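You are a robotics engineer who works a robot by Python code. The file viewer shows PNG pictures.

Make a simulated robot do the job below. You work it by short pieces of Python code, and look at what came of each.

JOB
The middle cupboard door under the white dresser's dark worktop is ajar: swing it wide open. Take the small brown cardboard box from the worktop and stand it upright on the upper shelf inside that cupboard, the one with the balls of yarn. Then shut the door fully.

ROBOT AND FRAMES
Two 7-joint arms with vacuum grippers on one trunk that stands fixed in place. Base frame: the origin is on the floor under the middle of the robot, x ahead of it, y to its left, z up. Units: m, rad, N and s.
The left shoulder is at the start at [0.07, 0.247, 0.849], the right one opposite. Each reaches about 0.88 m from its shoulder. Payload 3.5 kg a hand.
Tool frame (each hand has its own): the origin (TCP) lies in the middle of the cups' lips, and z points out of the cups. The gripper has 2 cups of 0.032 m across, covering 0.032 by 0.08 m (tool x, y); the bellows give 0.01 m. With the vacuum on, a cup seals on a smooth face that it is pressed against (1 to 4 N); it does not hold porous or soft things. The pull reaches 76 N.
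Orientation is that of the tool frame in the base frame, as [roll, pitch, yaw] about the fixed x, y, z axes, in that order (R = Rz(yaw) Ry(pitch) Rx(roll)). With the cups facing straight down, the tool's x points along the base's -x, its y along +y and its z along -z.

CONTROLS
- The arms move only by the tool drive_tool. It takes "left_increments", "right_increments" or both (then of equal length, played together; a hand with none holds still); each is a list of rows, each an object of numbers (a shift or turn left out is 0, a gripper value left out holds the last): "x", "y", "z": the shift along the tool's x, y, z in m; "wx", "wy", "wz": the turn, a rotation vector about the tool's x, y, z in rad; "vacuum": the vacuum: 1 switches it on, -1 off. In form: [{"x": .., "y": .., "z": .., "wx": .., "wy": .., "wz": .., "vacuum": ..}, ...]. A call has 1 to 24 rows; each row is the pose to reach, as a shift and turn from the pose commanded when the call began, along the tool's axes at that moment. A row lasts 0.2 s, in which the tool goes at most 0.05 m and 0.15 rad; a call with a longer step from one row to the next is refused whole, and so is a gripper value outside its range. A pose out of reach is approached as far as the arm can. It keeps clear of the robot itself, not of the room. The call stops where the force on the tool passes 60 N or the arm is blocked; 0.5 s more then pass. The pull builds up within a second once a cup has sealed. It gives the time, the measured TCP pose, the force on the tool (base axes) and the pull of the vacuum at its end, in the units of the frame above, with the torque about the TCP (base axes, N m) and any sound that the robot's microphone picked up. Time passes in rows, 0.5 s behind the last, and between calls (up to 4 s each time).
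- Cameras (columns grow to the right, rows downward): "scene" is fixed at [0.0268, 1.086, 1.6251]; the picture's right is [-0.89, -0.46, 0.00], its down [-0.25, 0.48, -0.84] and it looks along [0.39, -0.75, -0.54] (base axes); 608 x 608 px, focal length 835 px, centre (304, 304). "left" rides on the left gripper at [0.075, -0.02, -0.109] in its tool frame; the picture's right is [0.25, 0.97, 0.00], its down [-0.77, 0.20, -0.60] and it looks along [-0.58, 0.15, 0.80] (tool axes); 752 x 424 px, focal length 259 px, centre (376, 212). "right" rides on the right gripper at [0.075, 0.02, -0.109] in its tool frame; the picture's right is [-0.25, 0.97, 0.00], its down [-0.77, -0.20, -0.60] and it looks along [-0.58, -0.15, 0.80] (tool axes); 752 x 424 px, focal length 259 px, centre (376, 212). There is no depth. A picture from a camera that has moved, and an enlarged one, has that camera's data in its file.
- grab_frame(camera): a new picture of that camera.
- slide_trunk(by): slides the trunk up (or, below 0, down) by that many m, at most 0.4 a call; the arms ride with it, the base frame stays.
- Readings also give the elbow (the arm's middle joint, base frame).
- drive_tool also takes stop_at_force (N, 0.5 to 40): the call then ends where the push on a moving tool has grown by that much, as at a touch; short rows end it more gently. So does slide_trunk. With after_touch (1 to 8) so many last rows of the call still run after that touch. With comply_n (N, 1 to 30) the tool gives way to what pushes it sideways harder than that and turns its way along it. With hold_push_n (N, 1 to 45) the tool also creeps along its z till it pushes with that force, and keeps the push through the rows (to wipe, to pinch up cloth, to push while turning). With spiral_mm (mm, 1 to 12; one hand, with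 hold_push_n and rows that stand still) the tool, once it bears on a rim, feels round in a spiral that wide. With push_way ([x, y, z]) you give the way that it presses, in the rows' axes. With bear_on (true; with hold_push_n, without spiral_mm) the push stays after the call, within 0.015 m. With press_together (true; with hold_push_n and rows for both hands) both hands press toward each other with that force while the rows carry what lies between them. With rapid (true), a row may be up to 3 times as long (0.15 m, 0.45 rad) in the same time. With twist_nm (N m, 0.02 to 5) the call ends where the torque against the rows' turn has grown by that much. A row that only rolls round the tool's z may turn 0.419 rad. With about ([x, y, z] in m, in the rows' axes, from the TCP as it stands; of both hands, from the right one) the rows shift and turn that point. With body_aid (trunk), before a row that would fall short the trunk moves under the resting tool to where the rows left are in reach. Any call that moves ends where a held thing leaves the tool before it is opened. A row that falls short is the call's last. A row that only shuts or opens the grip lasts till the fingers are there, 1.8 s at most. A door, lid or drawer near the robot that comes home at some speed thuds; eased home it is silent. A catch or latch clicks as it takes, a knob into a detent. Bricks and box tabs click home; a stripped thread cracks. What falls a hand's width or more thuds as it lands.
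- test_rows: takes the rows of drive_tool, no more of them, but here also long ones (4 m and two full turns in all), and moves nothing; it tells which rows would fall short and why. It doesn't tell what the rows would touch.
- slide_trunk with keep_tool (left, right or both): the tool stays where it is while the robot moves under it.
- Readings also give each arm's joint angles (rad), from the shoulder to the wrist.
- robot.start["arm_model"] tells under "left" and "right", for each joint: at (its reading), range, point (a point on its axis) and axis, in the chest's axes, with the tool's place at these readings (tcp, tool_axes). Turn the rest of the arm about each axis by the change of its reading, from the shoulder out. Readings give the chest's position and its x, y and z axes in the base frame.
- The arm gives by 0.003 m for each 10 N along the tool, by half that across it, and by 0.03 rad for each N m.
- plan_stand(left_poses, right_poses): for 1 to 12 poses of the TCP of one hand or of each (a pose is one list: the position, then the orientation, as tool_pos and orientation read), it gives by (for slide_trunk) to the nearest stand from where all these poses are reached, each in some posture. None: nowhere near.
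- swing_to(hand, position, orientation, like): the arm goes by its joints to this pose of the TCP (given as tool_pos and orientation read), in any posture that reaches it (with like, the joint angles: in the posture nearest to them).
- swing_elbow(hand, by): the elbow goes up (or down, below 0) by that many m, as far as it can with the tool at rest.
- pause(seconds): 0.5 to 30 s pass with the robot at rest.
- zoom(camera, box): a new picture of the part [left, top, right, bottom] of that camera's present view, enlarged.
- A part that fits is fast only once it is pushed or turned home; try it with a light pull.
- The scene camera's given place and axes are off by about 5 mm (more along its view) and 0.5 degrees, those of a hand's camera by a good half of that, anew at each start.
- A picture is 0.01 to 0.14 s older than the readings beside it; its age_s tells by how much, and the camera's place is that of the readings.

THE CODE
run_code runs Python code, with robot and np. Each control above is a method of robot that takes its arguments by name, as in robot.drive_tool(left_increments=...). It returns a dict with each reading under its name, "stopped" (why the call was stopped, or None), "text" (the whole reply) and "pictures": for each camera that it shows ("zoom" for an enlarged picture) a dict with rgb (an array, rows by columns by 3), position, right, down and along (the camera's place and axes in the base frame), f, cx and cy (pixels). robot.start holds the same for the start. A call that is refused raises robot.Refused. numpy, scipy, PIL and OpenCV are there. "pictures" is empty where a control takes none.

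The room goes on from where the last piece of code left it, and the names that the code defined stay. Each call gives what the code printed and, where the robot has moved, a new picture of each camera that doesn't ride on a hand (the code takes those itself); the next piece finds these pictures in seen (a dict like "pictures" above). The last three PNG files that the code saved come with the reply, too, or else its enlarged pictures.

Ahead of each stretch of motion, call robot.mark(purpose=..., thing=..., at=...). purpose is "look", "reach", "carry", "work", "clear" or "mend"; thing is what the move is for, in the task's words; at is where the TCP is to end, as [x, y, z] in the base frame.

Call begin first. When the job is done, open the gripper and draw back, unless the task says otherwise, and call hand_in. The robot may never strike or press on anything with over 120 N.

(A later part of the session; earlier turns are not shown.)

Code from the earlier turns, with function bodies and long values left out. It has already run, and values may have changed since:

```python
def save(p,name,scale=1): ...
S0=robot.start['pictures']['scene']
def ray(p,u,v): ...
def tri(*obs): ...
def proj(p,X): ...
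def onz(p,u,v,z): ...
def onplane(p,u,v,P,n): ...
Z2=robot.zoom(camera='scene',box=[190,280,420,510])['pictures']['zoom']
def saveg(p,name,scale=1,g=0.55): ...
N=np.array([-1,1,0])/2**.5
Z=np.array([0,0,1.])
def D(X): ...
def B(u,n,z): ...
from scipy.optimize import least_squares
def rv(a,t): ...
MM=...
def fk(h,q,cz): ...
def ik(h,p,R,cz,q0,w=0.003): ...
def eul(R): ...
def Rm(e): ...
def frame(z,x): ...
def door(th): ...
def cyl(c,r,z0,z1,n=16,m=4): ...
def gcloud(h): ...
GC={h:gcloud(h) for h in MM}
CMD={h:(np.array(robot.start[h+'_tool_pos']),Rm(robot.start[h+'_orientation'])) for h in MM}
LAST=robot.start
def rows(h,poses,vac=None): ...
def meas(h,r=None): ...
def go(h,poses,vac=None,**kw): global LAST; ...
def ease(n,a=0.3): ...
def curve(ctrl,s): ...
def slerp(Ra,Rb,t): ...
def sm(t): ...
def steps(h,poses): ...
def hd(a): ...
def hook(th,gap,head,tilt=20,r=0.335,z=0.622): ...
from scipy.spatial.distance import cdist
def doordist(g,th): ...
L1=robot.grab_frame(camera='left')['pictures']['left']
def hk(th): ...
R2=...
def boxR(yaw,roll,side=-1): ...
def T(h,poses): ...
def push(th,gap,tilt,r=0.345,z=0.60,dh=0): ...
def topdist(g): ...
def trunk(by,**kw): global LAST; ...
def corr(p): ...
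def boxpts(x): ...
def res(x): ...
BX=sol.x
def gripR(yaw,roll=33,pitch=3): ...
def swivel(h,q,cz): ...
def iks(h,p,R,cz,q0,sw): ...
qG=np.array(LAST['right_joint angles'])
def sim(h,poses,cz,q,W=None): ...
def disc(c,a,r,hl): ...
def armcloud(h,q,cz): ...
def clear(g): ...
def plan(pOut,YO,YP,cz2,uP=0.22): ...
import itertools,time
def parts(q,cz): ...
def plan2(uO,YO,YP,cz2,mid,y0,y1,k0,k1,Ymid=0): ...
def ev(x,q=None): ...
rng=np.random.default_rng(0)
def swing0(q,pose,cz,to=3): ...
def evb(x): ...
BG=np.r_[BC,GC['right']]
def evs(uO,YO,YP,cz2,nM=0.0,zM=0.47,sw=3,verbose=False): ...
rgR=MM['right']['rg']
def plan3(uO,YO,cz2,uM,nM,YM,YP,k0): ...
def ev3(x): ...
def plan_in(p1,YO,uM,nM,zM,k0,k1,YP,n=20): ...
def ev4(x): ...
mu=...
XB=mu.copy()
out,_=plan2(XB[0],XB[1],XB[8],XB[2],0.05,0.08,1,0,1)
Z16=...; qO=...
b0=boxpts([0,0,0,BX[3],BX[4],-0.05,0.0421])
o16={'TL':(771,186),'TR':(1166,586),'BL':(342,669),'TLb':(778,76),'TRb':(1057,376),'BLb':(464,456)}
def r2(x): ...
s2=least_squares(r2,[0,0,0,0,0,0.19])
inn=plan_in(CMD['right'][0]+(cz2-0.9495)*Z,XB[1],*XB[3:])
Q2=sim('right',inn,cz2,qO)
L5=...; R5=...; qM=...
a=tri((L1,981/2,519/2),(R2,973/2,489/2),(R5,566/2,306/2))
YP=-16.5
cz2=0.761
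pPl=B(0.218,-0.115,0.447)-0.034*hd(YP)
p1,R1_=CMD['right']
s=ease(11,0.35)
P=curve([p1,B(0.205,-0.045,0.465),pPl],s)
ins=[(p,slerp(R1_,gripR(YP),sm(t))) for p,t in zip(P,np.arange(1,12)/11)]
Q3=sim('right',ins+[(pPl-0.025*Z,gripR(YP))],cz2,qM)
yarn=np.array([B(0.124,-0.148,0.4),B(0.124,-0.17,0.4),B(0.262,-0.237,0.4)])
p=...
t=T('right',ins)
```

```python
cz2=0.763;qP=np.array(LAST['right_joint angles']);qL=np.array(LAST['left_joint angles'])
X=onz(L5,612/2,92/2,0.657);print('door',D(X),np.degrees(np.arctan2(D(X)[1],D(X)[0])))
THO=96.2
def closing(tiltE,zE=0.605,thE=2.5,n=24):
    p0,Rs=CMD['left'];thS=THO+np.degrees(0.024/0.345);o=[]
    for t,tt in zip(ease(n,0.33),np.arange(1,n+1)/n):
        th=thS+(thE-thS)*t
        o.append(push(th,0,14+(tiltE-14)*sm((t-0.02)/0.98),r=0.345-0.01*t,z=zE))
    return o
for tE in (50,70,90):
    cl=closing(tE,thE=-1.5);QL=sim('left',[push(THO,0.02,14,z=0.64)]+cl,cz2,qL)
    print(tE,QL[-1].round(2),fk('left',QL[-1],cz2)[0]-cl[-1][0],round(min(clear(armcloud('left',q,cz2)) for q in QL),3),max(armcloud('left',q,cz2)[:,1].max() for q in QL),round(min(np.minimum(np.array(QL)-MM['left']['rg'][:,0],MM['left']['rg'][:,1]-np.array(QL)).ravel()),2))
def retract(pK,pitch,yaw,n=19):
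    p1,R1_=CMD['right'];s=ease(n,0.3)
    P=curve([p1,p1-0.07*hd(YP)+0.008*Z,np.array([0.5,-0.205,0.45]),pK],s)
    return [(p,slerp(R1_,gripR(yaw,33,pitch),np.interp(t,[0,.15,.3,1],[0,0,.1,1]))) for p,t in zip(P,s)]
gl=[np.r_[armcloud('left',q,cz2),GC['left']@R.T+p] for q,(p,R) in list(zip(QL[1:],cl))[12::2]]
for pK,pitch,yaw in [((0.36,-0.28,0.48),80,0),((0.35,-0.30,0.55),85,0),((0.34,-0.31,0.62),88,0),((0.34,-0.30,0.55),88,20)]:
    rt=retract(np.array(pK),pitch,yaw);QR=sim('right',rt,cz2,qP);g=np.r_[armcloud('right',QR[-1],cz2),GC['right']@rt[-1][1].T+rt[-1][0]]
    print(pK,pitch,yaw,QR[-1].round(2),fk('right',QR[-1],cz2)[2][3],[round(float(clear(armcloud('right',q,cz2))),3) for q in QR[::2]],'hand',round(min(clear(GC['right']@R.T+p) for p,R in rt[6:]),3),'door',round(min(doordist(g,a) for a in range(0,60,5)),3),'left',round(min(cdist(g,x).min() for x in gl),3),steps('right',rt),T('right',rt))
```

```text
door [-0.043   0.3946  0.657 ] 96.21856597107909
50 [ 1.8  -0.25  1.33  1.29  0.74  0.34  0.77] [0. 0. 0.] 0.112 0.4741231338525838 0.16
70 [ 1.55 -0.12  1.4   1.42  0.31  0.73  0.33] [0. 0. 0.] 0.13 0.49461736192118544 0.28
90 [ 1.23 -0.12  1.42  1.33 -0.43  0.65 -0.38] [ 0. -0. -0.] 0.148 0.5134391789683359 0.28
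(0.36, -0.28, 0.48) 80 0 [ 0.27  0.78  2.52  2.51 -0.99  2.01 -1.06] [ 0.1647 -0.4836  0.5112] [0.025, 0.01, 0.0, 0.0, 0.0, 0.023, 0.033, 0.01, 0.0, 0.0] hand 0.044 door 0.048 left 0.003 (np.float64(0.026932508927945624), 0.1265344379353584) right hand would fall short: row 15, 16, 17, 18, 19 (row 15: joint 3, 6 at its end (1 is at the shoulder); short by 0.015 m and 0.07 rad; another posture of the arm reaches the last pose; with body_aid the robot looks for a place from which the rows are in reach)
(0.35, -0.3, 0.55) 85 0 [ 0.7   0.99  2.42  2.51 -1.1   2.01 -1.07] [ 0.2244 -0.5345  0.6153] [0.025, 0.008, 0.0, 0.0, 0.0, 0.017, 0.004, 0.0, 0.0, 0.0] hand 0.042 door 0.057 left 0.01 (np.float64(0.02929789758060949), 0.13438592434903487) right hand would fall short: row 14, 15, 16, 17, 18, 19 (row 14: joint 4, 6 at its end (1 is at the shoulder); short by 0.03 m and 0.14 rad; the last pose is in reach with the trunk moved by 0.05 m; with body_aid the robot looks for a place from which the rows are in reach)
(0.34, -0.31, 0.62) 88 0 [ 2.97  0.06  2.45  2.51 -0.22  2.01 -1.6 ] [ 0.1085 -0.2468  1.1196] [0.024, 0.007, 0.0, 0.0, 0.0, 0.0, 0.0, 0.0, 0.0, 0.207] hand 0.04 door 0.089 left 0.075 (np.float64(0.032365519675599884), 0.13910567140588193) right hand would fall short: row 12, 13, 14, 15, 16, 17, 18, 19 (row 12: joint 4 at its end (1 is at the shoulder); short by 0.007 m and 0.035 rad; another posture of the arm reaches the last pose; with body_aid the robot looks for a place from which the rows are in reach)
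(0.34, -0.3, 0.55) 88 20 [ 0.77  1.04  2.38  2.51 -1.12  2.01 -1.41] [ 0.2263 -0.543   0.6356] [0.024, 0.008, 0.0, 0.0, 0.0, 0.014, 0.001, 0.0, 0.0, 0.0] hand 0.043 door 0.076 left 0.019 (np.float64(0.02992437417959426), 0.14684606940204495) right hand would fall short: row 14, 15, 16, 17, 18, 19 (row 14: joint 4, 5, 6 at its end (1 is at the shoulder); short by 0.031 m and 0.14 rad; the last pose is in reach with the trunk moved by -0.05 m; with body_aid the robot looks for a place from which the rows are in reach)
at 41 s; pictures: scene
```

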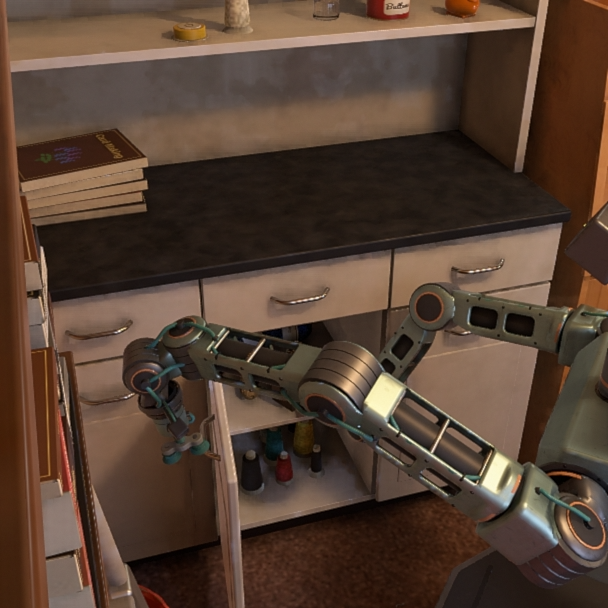

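```python
def capd(g,a,b,r):
    a=np.array(a);b=np.array(b);t=np.clip((g-a)@(b-a)/((b-a)@(b-a)),0,1);return np.linalg.norm(g-a-t[:,None]*(b-a),axis=1).min()-r
def vacd(g): return min(capd(g,(0.49,0.44,0.25),(0.62,0.64,1.1),0.035),capd(g,(0.44,0.54,0.25),(0.51,0.62,0.8),0.075))
def closing(tiltE,t0=0.2,zE=0.605,thE=2.5,n=24):
    thS=THO+np.degrees(0.024/0.345);o=[]
    for t in ease(n,0.33):
        o.append(push(thS+(thE-thS)*t,0,14+(tiltE-14)*sm((t-t0)/(1-t0)),r=0.345-0.01*t,z=zE))
    return o
for t0_ in (0.02,0.15,0.25):
    cl=closing(90,t0_,thE=-1.5);QL=sim('left',[push(THO,0.02,14,z=0.64)]+cl,cz2,qL)
    print(t0_,QL[-1].round(2),round(min(clear(armcloud('left',q,cz2)) for q in QL),3),'vac',round(min(vacd(armcloud('left',q,cz2)) for q in QL),3),steps('left',cl))
gl=np.concatenate([np.r_[armcloud('left',q,cz2),GC['left']@R.T+p][::2] for q,(p,R) in list(zip(QL[1:],cl))[13::2]])
from scipy.spatial import cKDTree
KL=cKDTree(gl)
def retract2(x,n=24):
    kx,ky,kz,pitch,yawE,mu_,mn,mz,yawM,a1,b0_=x
    p1,R1_=CMD['right'];s=ease(n,0.25);tt=np.arange(1,n+1)/n
    P=curve([p1,p1-0.04*hd(YP-15)+0.012*Z,B(mu_,mn,mz),np.array([kx,ky,kz])],s)
    return [(p,gripR(YP+(yawM-YP)*sm((t-0.04)/a1)+(yawE-yawM)*sm((t-.45)/.55),33,3+(pitch-3)*sm((t-b0_)/(1-b0_)))) for p,t in zip(P,tt)]
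def ev5(x):
    rt=retract2(x);QR=np.array(sim('right',rt,cz2,qP));g=np.r_[armcloud('right',QR[-1],cz2),GC['right']@rt[-1][1].T+rt[-1][0]]
    mar=np.minimum(QR-rgR[:,0],rgR[:,1]-QR).min();st=np.abs(np.diff(QR,axis=0)).max()
    ca=[clear(armcloud('right',q,cz2)) for q in QR[3::2]];ca[0]+=0.01
    c=[min(ca),min(clear(GC['right']@R.T+p) for p,R in rt[9::2]),min(doordist(g,a) for a in range(0,60,8)),KL.query(g)[0].min()-0.015]
    sc=min(min(c),0.045)-max(0,0.12-mar)*0.5-max(0,st-0.2)*0.1-max(0,steps('right',rt)[1]-0.145)-0.02*np.linalg.norm(rt[-1][0]-rt[0][0])
    return round(float(sc),4),round(float(mar),2),round(float(st),2),np.round(c,3),QR[-1].round(2)
lo=np.array([.28,-.38,.42,55,-30,.18,.03,.44,-5,.2,.05]);hi=np.array([.40,-.18,.66,100,50,.32,.16,.58,35,.5,.45])
mu=np.array([.34,-.29,.5,85,10,.24,.1,.49,15,.35,.2]);sg=(hi-lo)*.28;t0=time.time();best=None
while time.time()-t0<70:
    X=np.clip(mu+sg*rng.standard_normal((60,11)),lo,hi);E=[ev5(x) for x in X];i=np.argsort([-e[0] for e in E])[:10]
    mu=X[i].mean(0);sg=0.5*sg+0.5*X[i].std(0)
    if best is None or E[i[0]][0]>best[1][0]: best=(X[i[0]],E[i[0]])
print(best);print(mu,ev5(mu));print(T('right',retract2(mu)))
```

```text
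0.02 [ 1.23 -0.12  1.42  1.33 -0.43  0.65 -0.38] 0.148 vac 0.078 (np.float64(0.0867787956611792), 0.15857990065201252)
0.15 [ 1.27 -0.13  1.37  1.33 -0.43  0.67 -0.32] 0.147 vac 0.093 (np.float64(0.0867787956611792), 0.17272926731051555)
0.25 [ 1.3  -0.13  1.34  1.33 -0.43  0.68 -0.28] 0.147 vac 0.108 (np.float64(0.0867787956611792), 0.18726042089734204)
(array([ 0.3412, -0.3247,  0.42  , 88.9336, 27.4596,  0.2767,  0.1286,
        0.4506,  1.5097,  0.2281,  0.0514]), (0.0373, 0.14, 0.14, array([0.047, 0.061, 0.09 , 0.046]), array([ 2.14, -0.  , -0.37,  2.37, -0.33,  0.2 ,  1.4 ])))
[ 0.3343 -0.3289  0.4215 89.9508 23.0139  0.2588  0.1115  0.4591  0.8206
  0.2348  0.0674] (0.0372, 0.13, 0.15, array([0.046, 0.058, 0.092, 0.049]), array([ 2.16,  0.06, -0.34,  2.38, -0.25,  0.19,  1.46]))
every row is in reach
at 41 s; pictures: scene
```

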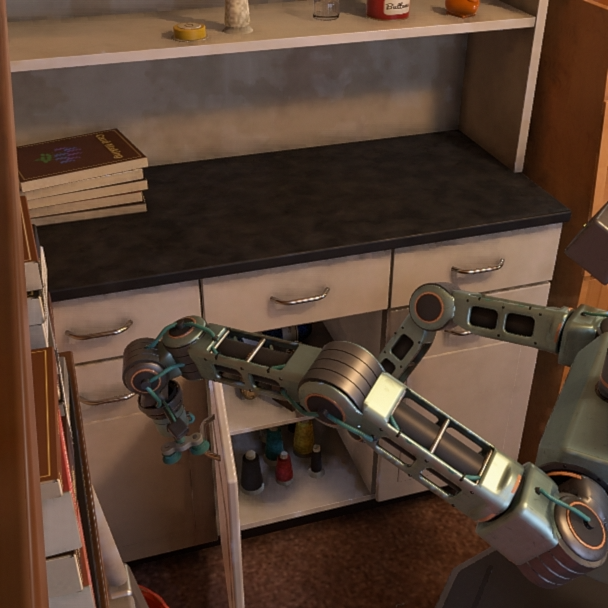

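```python
XR=0.5*(mu+best[0]);print(ev5(XR))
rt=retract2(XR);pB,RB_=CMD['right']
QR=sim('right',rt,cz2,qP)
for (p,R),q in list(zip(rt,QR))[:12]:
    g=GC['right']@R.T+p;print(D(p),'to box face %.4f'%((g-pB)@hd(YP)).max(),'hand %.3f'%clear(g),parts(q,cz2))
t=T('right',rt);print(t)
if t.startswith('every') and min(min(parts(q,cz2)) for q in QR)>0.018:
    robot.mark(purpose='clear',thing='small brown cardboard box',at=rt[-1][0].tolist())
    r=go('right',[CMD['right']]*3,vac={0:-1})
    if r['right_pull']<2:
        go('right',rt)
        L7=robot.zoom(camera='left',box=[70,150,330,330])['pictures']['zoom'];saveg(L7,'l7.png',2,0.6)
        Z17=robot.zoom(camera='scene',box=[210,290,390,470])['pictures']['zoom'];saveg(Z17,'z17.png',1.5,0.6)
```

```text
(0.0372, 0.13, 0.14, array([0.046, 0.059, 0.091, 0.048]), array([ 2.15,  0.03, -0.35,  2.37, -0.29,  0.2 ,  1.43]))
[ 0.2348 -0.0815  0.4264] to box face 0.0008 hand 0.013 [0.024, 0.073, 0.052, 0.052, 0.059]
[ 0.236  -0.0764  0.4278] to box face -0.0037 hand 0.014 [0.031, 0.072, 0.051, 0.053, 0.06]
[ 0.2384 -0.0661  0.4301] to box face -0.0117 hand 0.016 [0.039, 0.07, 0.047, 0.061, 0.064]
[ 0.2425 -0.0509  0.4327] to box face -0.0241 hand 0.019 [0.036, 0.07, 0.046, 0.075, 0.071]
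[ 0.249  -0.032   0.4354] to box face -0.0405 hand 0.031 [0.044, 0.075, 0.053, 0.091, 0.079]
[ 0.258  -0.0117  0.4377] to box face -0.0598 hand 0.033 [0.059, 0.085, 0.065, 0.102, 0.088]
[0.2691 0.008  0.4393] to box face -0.0804 hand 0.039 [0.063, 0.097, 0.081, 0.107, 0.091]
[0.2823 0.0265 0.4404] to box face -0.1008 hand 0.043 [0.067, 0.11, 0.096, 0.109, 0.095]
[0.2972 0.0437 0.4409] to box face -0.1204 hand 0.052 [0.075, 0.121, 0.109, 0.116, 0.103]
[0.3137 0.0593 0.4409] to box face -0.1395 hand 0.062 [0.089, 0.129, 0.119, 0.126, 0.114]
[0.3315 0.0734 0.4405] to box face -0.1578 hand 0.060 [0.1, 0.131, 0.125, 0.136, 0.122]
[0.3505 0.0858 0.4397] to box face -0.1752 hand 0.059 [0.105, 0.127, 0.118, 0.141, 0.122]
every row is in reach
time: 42.5
left_tool_pos: [0.6618, 0.2702, 0.6888]
left_orientation: [-2.893, 0.003, 2.256]
left_ft_force: [0.4, 0.4, 0.7]
left_mean force: [-0.03, -0.16, 0.09]
left_torque: [0.03, 0.01, 0.01]
left_pull: 0.0
left_joint angles: [2.159, 0.099, 0.216, 0.864, 0.7, -1.471, -1.515]
left_elbow: [0.3836, 0.2769, 0.9365]
right_tool_pos: [0.7216, -0.2613, 0.4259]
right_orientation: [1.629, -0.572, 1.255]
right_ft_force: [-0.5, -0.5, -0.1]
right_mean force: [-0.22, 0.0, -0.21]
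right_torque: [0.01, -0.05, -0.02]
right_pull: 0.0
right_joint angles: [1.557, 0.136, 0.442, 1.325, 0.616, 1.309, 2.309]
right_elbow: [0.4246, -0.2815, 0.7291]
right joints allow a turn about the tool's z of: [3.665, -6.283]
trunk travel left (down, up): [-0.259, 0.581]
chest position: [0.0006, 0.0012, 0.763]
chest axes: [[1.0, 0.0, -0.0002], [0.0, 1.0, 0.0], [0.0002, 0.0, 1.0]]
err [ 0.      0.     -0.0002] [-0.005   0.0008  0.0015]
time: 47.7
left_tool_pos: [0.6618, 0.2702, 0.6888]
left_orientation: [-2.893, 0.003, 2.256]
left_ft_force: [0.5, 0.8, 0.9]
left_torque: [0.03, 0.01, 0.0]
left_pull: 0.2
left_joint angles: [2.157, 0.099, 0.218, 0.866, 0.7, -1.468, -1.515]
left_elbow: [0.381, 0.2758, 0.9367]
right_tool_pos: [0.3374, -0.3287, 0.4223]
right_orientation: [3.14, 0.0, 1.436]
right_ft_force: [-0.1, -0.1, 0.6]
right_torque: [0.03, -0.01, -0.02]
right_pull: 0.1
right_joint angles: [2.173, 0.077, -0.309, 2.372, -0.215, 0.183, 1.426]
right_elbow: [0.3811, -0.284, 0.9407]
right joints allow a turn about the tool's z of: [1.571, -4.363]
trunk travel left (down, up): [-0.259, 0.581]
chest position: [-0.0007, -0.0013, 0.7633]
chest axes: [[1.0, 0.0, -0.0002], [0.0, 1.0, -0.0001], [0.0002, 0.0001, 1.0]]
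err [-0.0004 -0.0019  0.0016] [-0.0044  0.0072  0.0007]
at 48 s; pictures: scene, l7.png, z17.png
```

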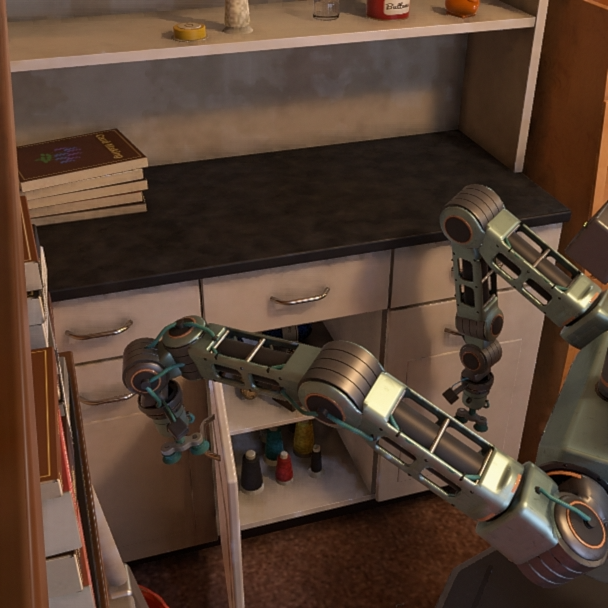

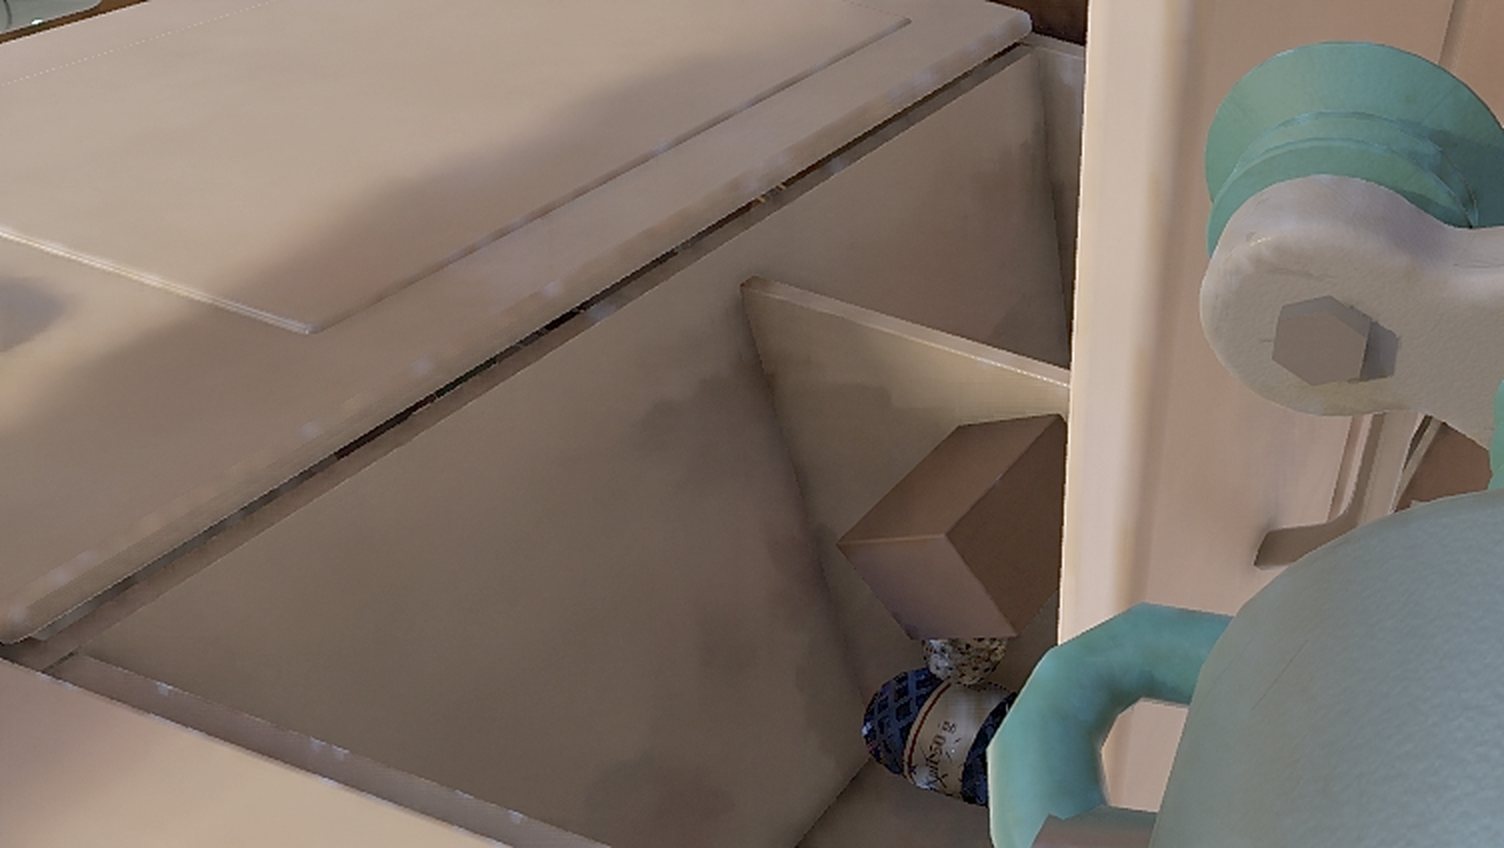

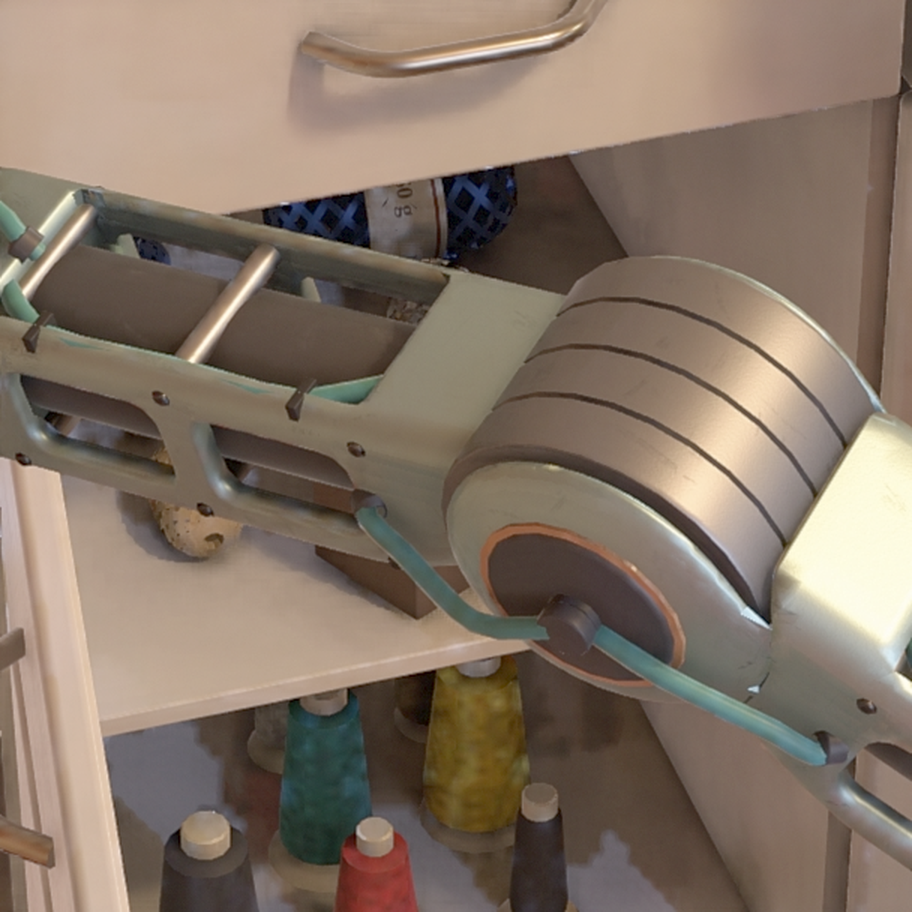

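```python
CMD['left']=meas('left');p1,R1_=CMD['left']
pC,RC_=push(THO,0.003,17,r=0.345,z=0.615);d,n=door(THO)
s=ease(7,0.4);P=curve([p1,pC+0.02*n+0.01*Z,pC],s)
dnL=[(p,slerp(R1_,RC_,t)) for p,t in zip(P,s)]
thS=THO+np.degrees(0.003/0.345);thE=5
cl=[push(thS+(thE-thS)*t,0,17+73*t**1.25,r=0.345-0.015*t,z=0.615-0.015*t) for t in ease(24,0.36)]
QL=sim('left',dnL+cl,cz2,LAST['left_joint angles'])
qK=np.array(LAST['right_joint angles']);gR=np.r_[armcloud('right',qK,cz2),GC['right']@CMD['right'][1].T+CMD['right'][0]]
cs=(min(clear(armcloud('left',q,cz2)) for q in QL),min(vacd(armcloud('left',q,cz2)) for q in QL),min(cdist(np.r_[armcloud('left',q,cz2),GC['left']@R.T+p],gR).min() for q,(p,R) in zip(QL,dnL+cl)))
ths=[THO]*7+[thS+(thE-thS)*t for t in ease(24,0.36)]
cd=min(doordist(armcloud('left',q,cz2),a) for q,a in zip(QL,ths))
print(cs,cd,steps('left',dnL+cl))
t=T('left',(dnL+cl)[::2]+[push(-2.5,0,90,r=0.33,z=0.6)]);print(t)
if t.startswith('every') and min(cs)>0.03 and cd>0.025 and steps('left',dnL+cl)[1]<0.15:
    robot.mark(purpose='reach',thing='middle cupboard door',at=pC.tolist())
    go('left',dnL)
    robot.mark(purpose='work',thing='middle cupboard door',at=push(0,0,90,r=0.33,z=0.6)[0].tolist())
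    go('left',cl)
    L8=robot.grab_frame(camera='left')['pictures']['left'];saveg(L8,'l8.png',2,0.7)
```

```text
(np.float64(0.17785389111897176), np.float64(0.08245213941273487), np.float64(0.06004943814522379)) 0.1225994513507033 (np.float64(0.03592300190007056), 0.13247263908477902)
every row is in reach
time: 49.6
left_tool_pos: [0.6457, 0.2567, 0.6158]
left_orientation: [-2.851, 0.0, 2.248]
left_ft_force: [-0.9, 0.1, 0.5]
left_torque: [0.02, -0.02, 0.01]
left_pull: 0.0
left_joint angles: [2.1, 0.171, 0.351, 1.016, 0.709, -1.279, -1.478]
left_elbow: [0.3906, 0.2973, 0.9155]
right_tool_pos: [0.3374, -0.3285, 0.4221]
right_orientation: [3.138, 0.0, 1.434]
right_ft_force: [-0.3, -0.7, 0.1]
right_torque: [0.02, 0.02, 0.02]
right_pull: 0.0
right_joint angles: [2.173, 0.075, -0.309, 2.372, -0.215, 0.185, 1.428]
right_elbow: [0.3811, -0.284, 0.9407]
left joints allow a turn about the tool's z of: [3.316, -5.236]
trunk travel left (down, up): [-0.259, 0.581]
chest position: [-0.0008, -0.0015, 0.7633]
chest axes: [[1.0, 0.0, -0.0001], [0.0, 1.0, 0.0001], [0.0001, -0.0001, 1.0]]
err [ 0.0007 -0.001   0.0008] [ 0.0038 -0.0048  0.    ]
time: 54.5
left_tool_pos: [0.5775, -0.2485, 0.6006]
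left_orientation: [-1.573, 0.002, -2.444]
left_ft_force: [0.3, 0.0, -0.6]
left_torque: [0.01, 0.0, -0.01]
left_pull: 0.1
left_joint angles: [1.264, 0.01, 1.375, 1.499, -0.421, 0.583, -0.354]
left_elbow: [0.4072, 0.2187, 0.6485]
right_tool_pos: [0.3375, -0.3285, 0.4221]
right_orientation: [3.138, 0.0, 1.434]
right_ft_force: [0.4, -0.6, 0.1]
right_torque: [-0.03, -0.07, 0.01]
right_pull: 0.0
right_joint angles: [2.176, 0.075, -0.309, 2.374, -0.215, 0.183, 1.428]
right_elbow: [0.3801, -0.2835, 0.9416]
left joints allow a turn about the tool's z of: [2.443, -2.618]
trunk travel left (down, up): [-0.259, 0.581]
chest position: [0.0009, 0.0001, 0.7632]
chest axes: [[1.0, 0.0, -0.0002], [0.0, 1.0, 0.0001], [0.0002, -0.0001, 1.0]]
err [0.0013 0.0006 0.0006] [ 0.003  -0.0001 -0.0005]
at 55 s; pictures: scene, l8.png
```

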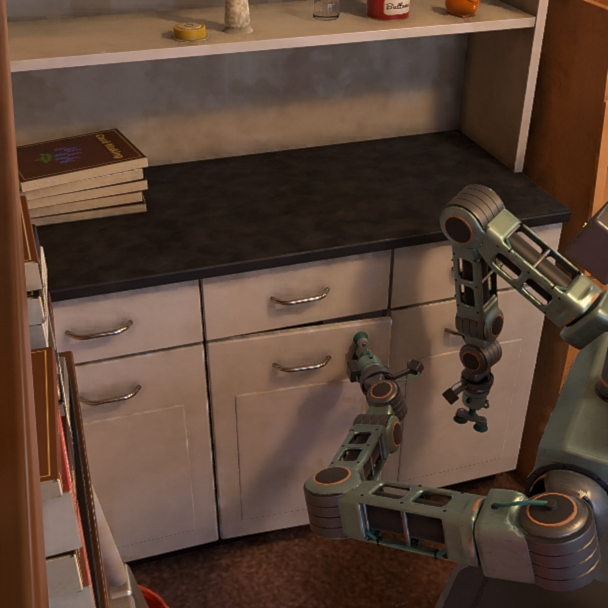

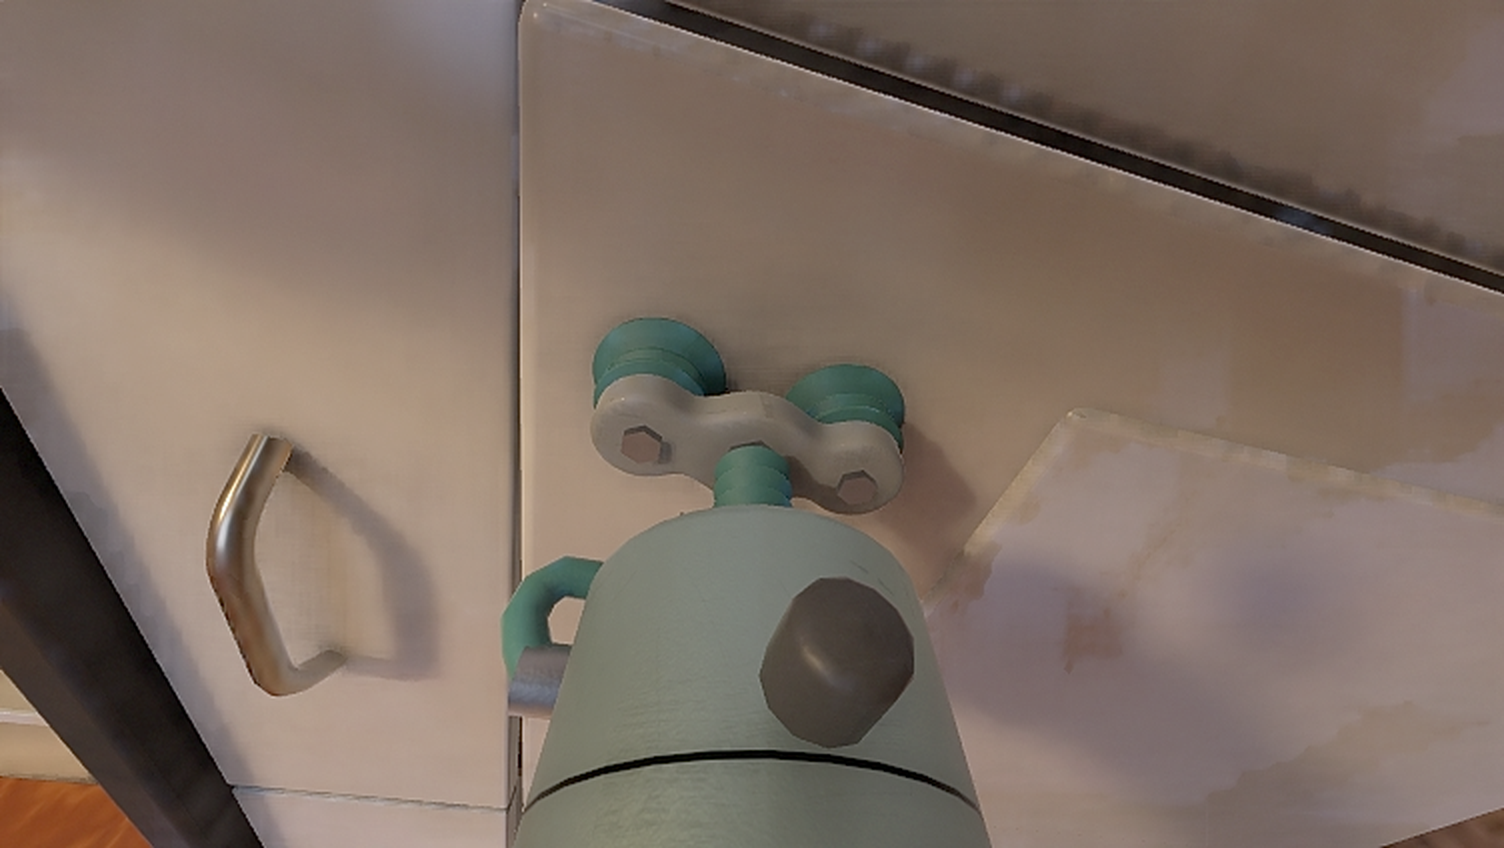

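```python
fin=[push(a,0,90,r=0.33,z=0.6) for a in np.linspace(5,0,9)[1:]]+[push(0,-0.002*k,90,r=0.33,z=0.6) for k in range(1,11)]
r=go('left',fin,stop_at_force=8);print(D(r['left_tool_pos']))
L9=robot.grab_frame(camera='left')['pictures']['left'];saveg(L9,'l9.png',2,0.7)
Z18=robot.zoom(camera='scene',box=[320,260,440,380])['pictures']['zoom'];saveg(Z18,'z18.png',1.5,0.7)
```

```text
time: 57.9
left_tool_pos: [0.5998, -0.2738, 0.5995]
left_orientation: [-1.572, 0.002, -2.357]
left_ft_force: [-2.6, 4.6, 0.5]
left_torque: [0.0, 0.0, -0.02]
left_pull: 0.0
left_joint angles: [1.253, -0.101, 1.389, 1.335, -0.419, 0.621, -0.339]
left_elbow: [0.4043, 0.1796, 0.6487]
right_tool_pos: [0.3373, -0.3285, 0.4223]
right_orientation: [3.138, 0.0, 1.434]
right_ft_force: [1.1, 0.3, -0.4]
right_torque: [0.01, 0.0, -0.02]
right_pull: 0.2
right_joint angles: [2.176, 0.075, -0.311, 2.374, -0.215, 0.183, 1.428]
right_elbow: [0.3801, -0.2835, 0.9416]
left joints allow a turn about the tool's z of: [3.665, -2.094]
trunk travel left (down, up): [-0.259, 0.581]
chest position: [0.0007, 0.0003, 0.7632]
chest axes: [[1.0, 0.0, 0.0001], [0.0, 1.0, -0.0002], [-0.0001, 0.0002, 1.0]]
heard: click
stopped in row 15 (left hand): the force on the tool changed by as much as was asked; the commanded pose now lies on the row's line, as far along as the tool got
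err [-0.01    0.0107 -0.0005] [ 0.0023 -0.0006 -0.0008]
[ 0.3295 -0.0054  0.5995]
at 58 s; pictures: scene, l9.png, z18.png
```

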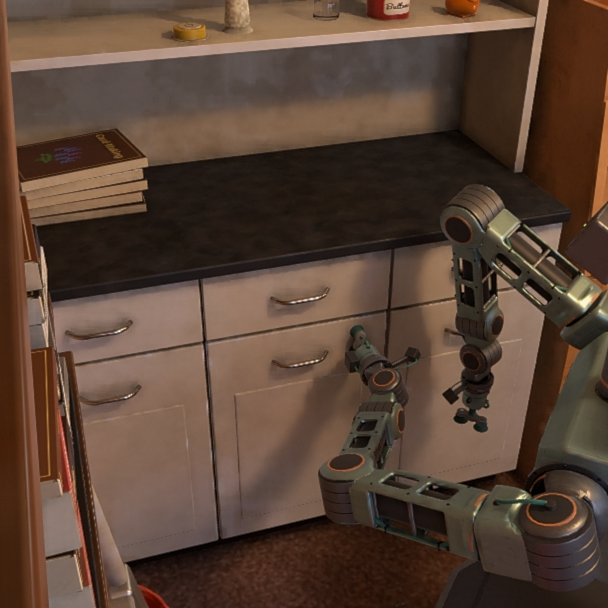

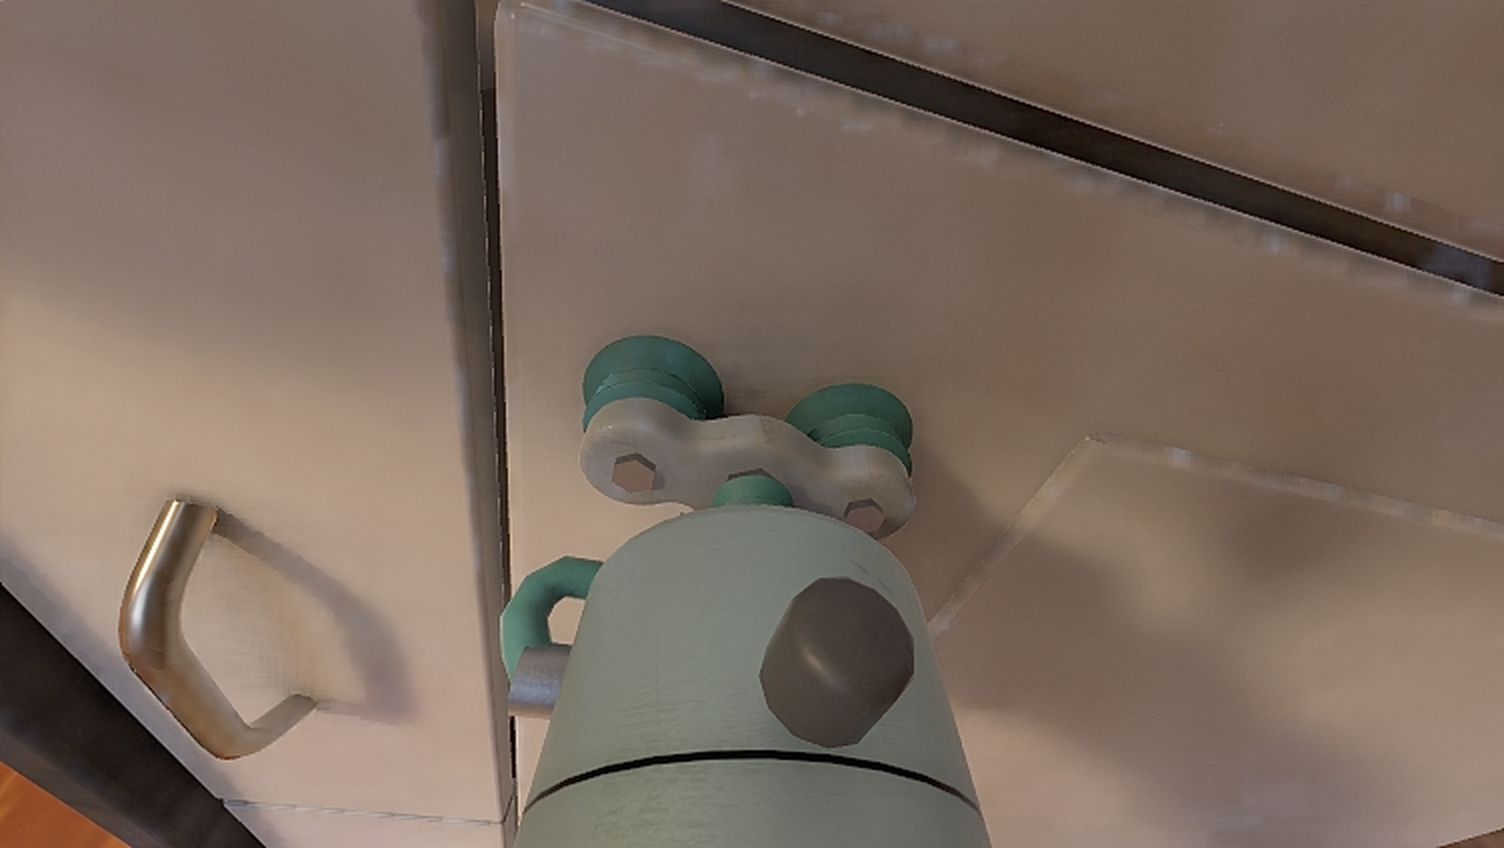

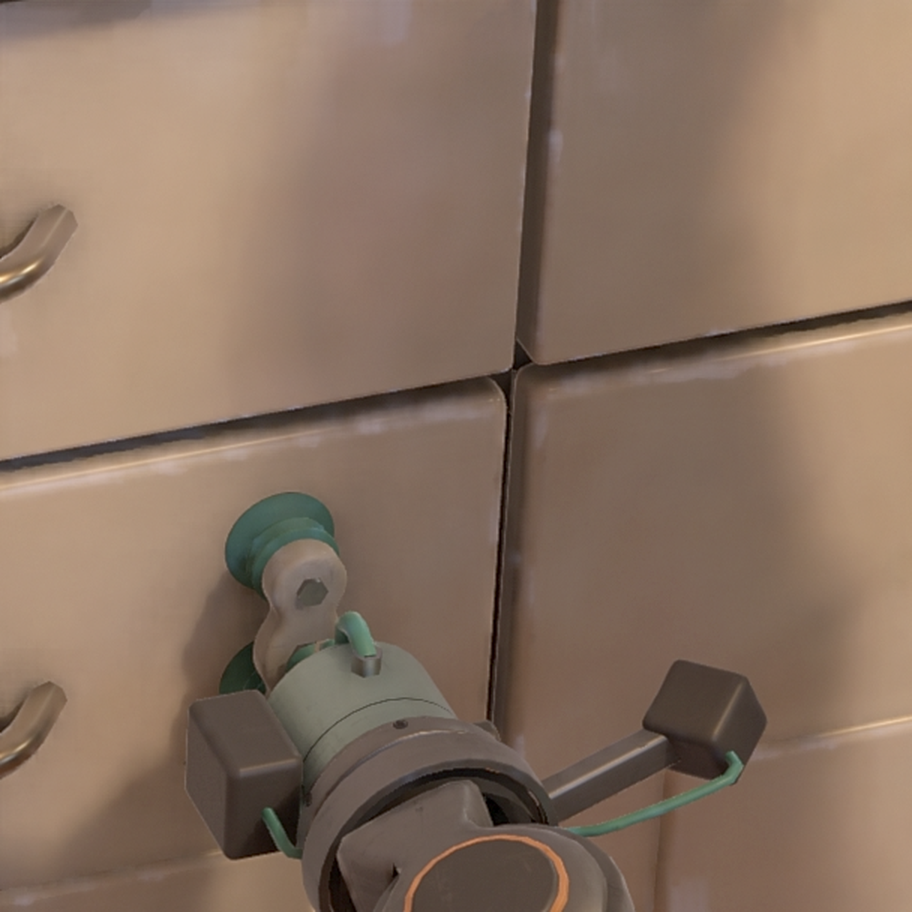

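```python
p1,R1_=CMD['left'];bk=[(p1+0.11*t*N,R1_) for t in ease(8,0.4)]
t=T('left',bk);print(t)
if t.startswith('every'):
    robot.mark(purpose='clear',thing='middle cupboard door',at=bk[-1][0].tolist())
    go('left',bk)
    Z19=robot.zoom(camera='scene',box=[320,260,440,380])['pictures']['zoom'];saveg(Z19,'z19.png',1.5,0.7)
    L10=robot.grab_frame(camera='left')['pictures']['left'];saveg(L10,'l10.png',1.5,0.7)
```

```text
every row is in reach
time: 59.9
left_tool_pos: [0.5231, -0.2, 0.6]
left_orientation: [-1.572, 0.002, -2.357]
left_ft_force: [0.5, -0.3, -0.2]
left_torque: [-0.01, -0.01, -0.02]
left_pull: 0.0
left_joint angles: [1.253, 0.099, 1.269, 1.784, -0.693, 0.813, -0.567]
left_elbow: [0.4091, 0.2514, 0.6418]
right_tool_pos: [0.3374, -0.3285, 0.4221]
right_orientation: [3.138, 0.0, 1.434]
right_ft_force: [0.5, 0.3, 0.1]
right_torque: [0.02, 0.02, 0.02]
right_pull: 0.1
right_joint angles: [2.173, 0.077, -0.309, 2.372, -0.215, 0.183, 1.428]
right_elbow: [0.379, -0.2854, 0.9413]
left joints allow a turn about the tool's z of: [2.618, -3.491]
trunk travel left (down, up): [-0.259, 0.581]
chest position: [0.0002, 0.0001, 0.7631]
chest axes: [[1.0, 0.0, -0.0001], [0.0, 1.0, 0.0001], [0.0001, -0.0001, 1.0]]
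err [ 0.0011 -0.004   0.0005] [0. 0. 0.]
at 60 s; pictures: scene, z19.png, l10.png
```

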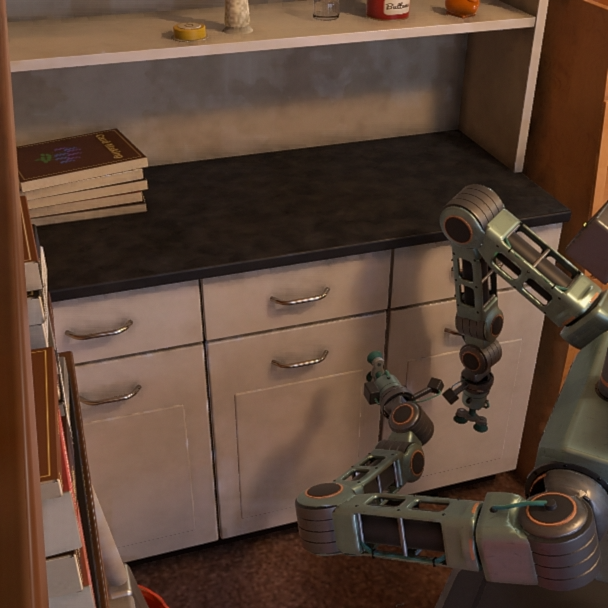

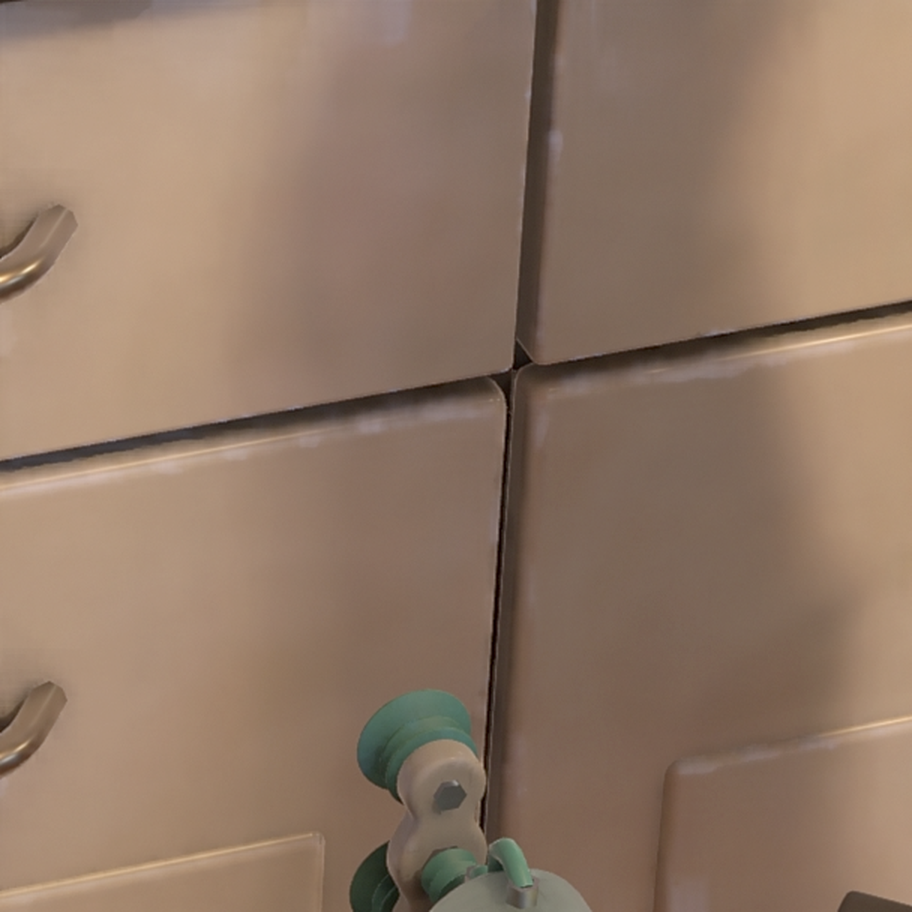

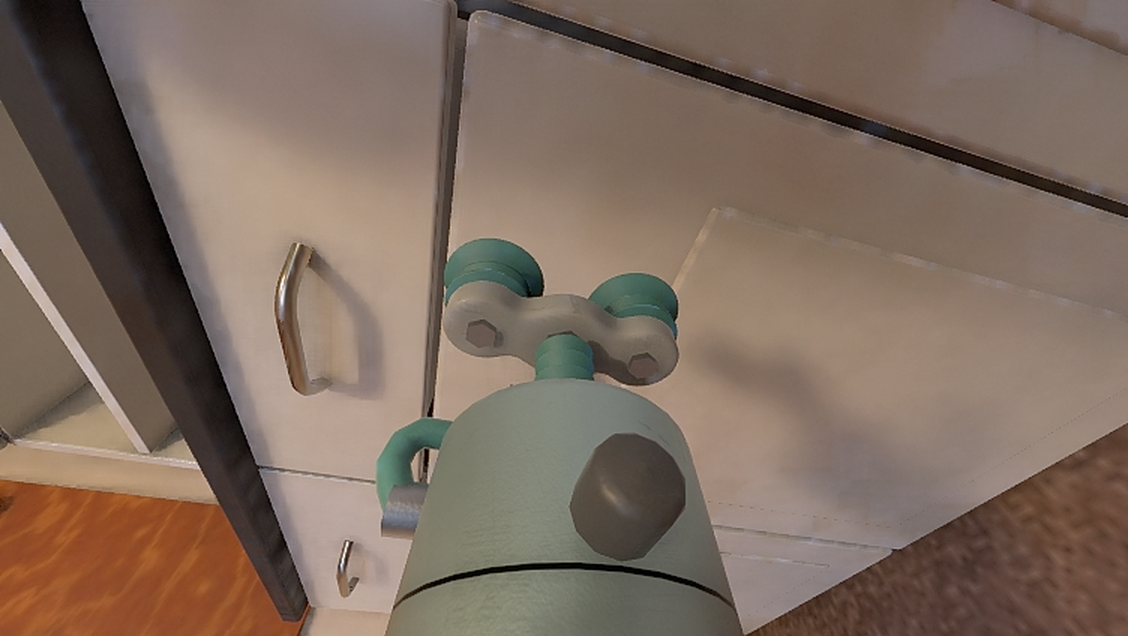

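```python
Z20=robot.zoom(camera='scene',box=[190,280,420,510])['pictures']['zoom']
SE=robot.grab_frame(camera='scene')['pictures']['scene']
save({'rgb':np.r_[Z2['rgb'][:220],Z20['rgb'][:220]]},'c1.png',2)
save({'rgb':np.clip(np.abs(SE['rgb'].astype(int)-S0['rgb'].astype(int))*4,0,255)},'c2.png',1.5)
```

```text
at 60 s; pictures: c1.png, c2.png
```

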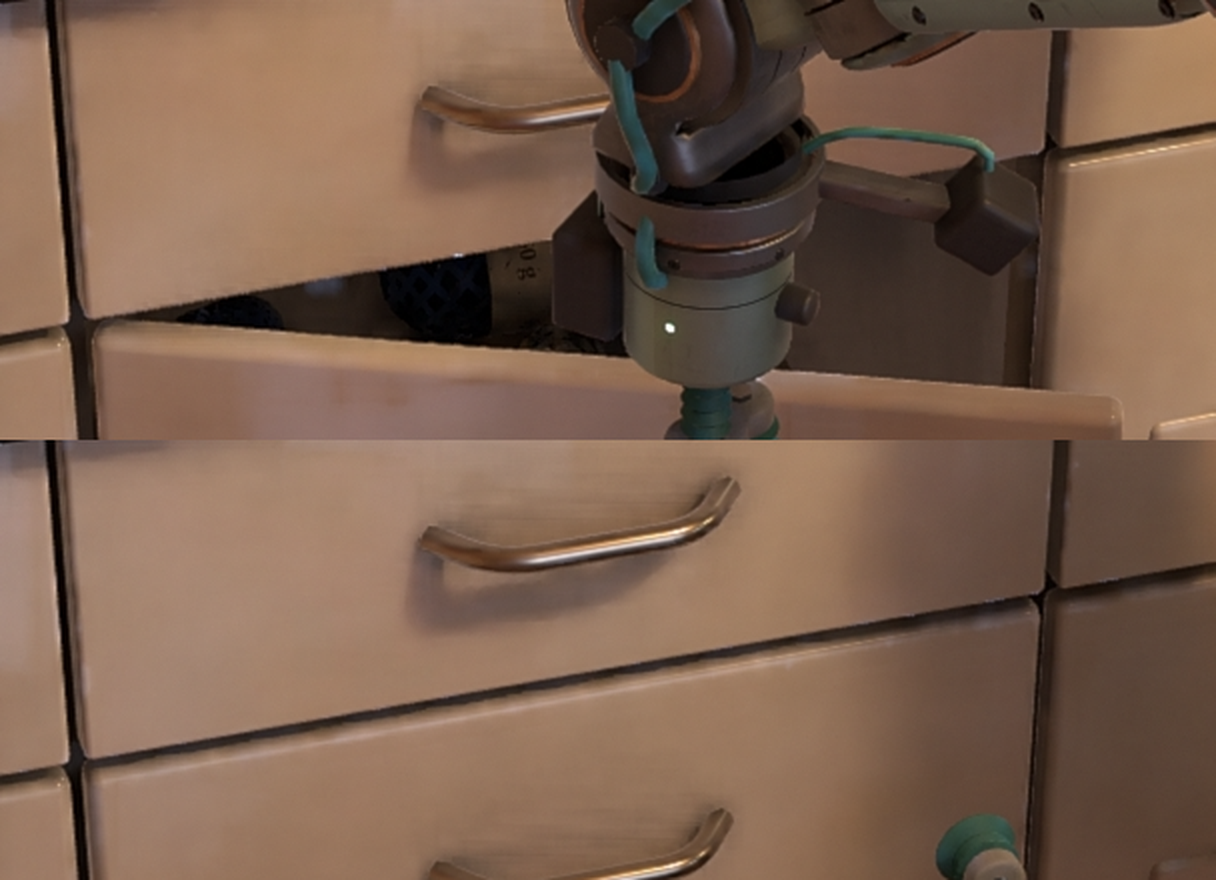

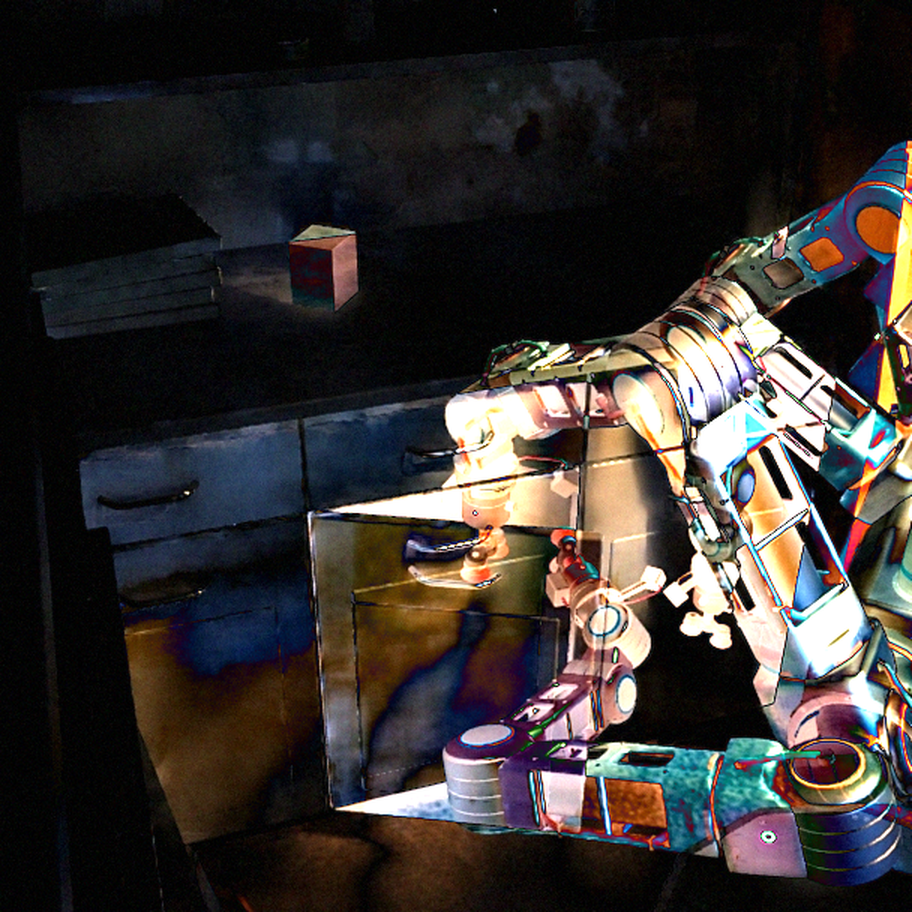

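Request:
hand_in()

```text
Handed in.
```

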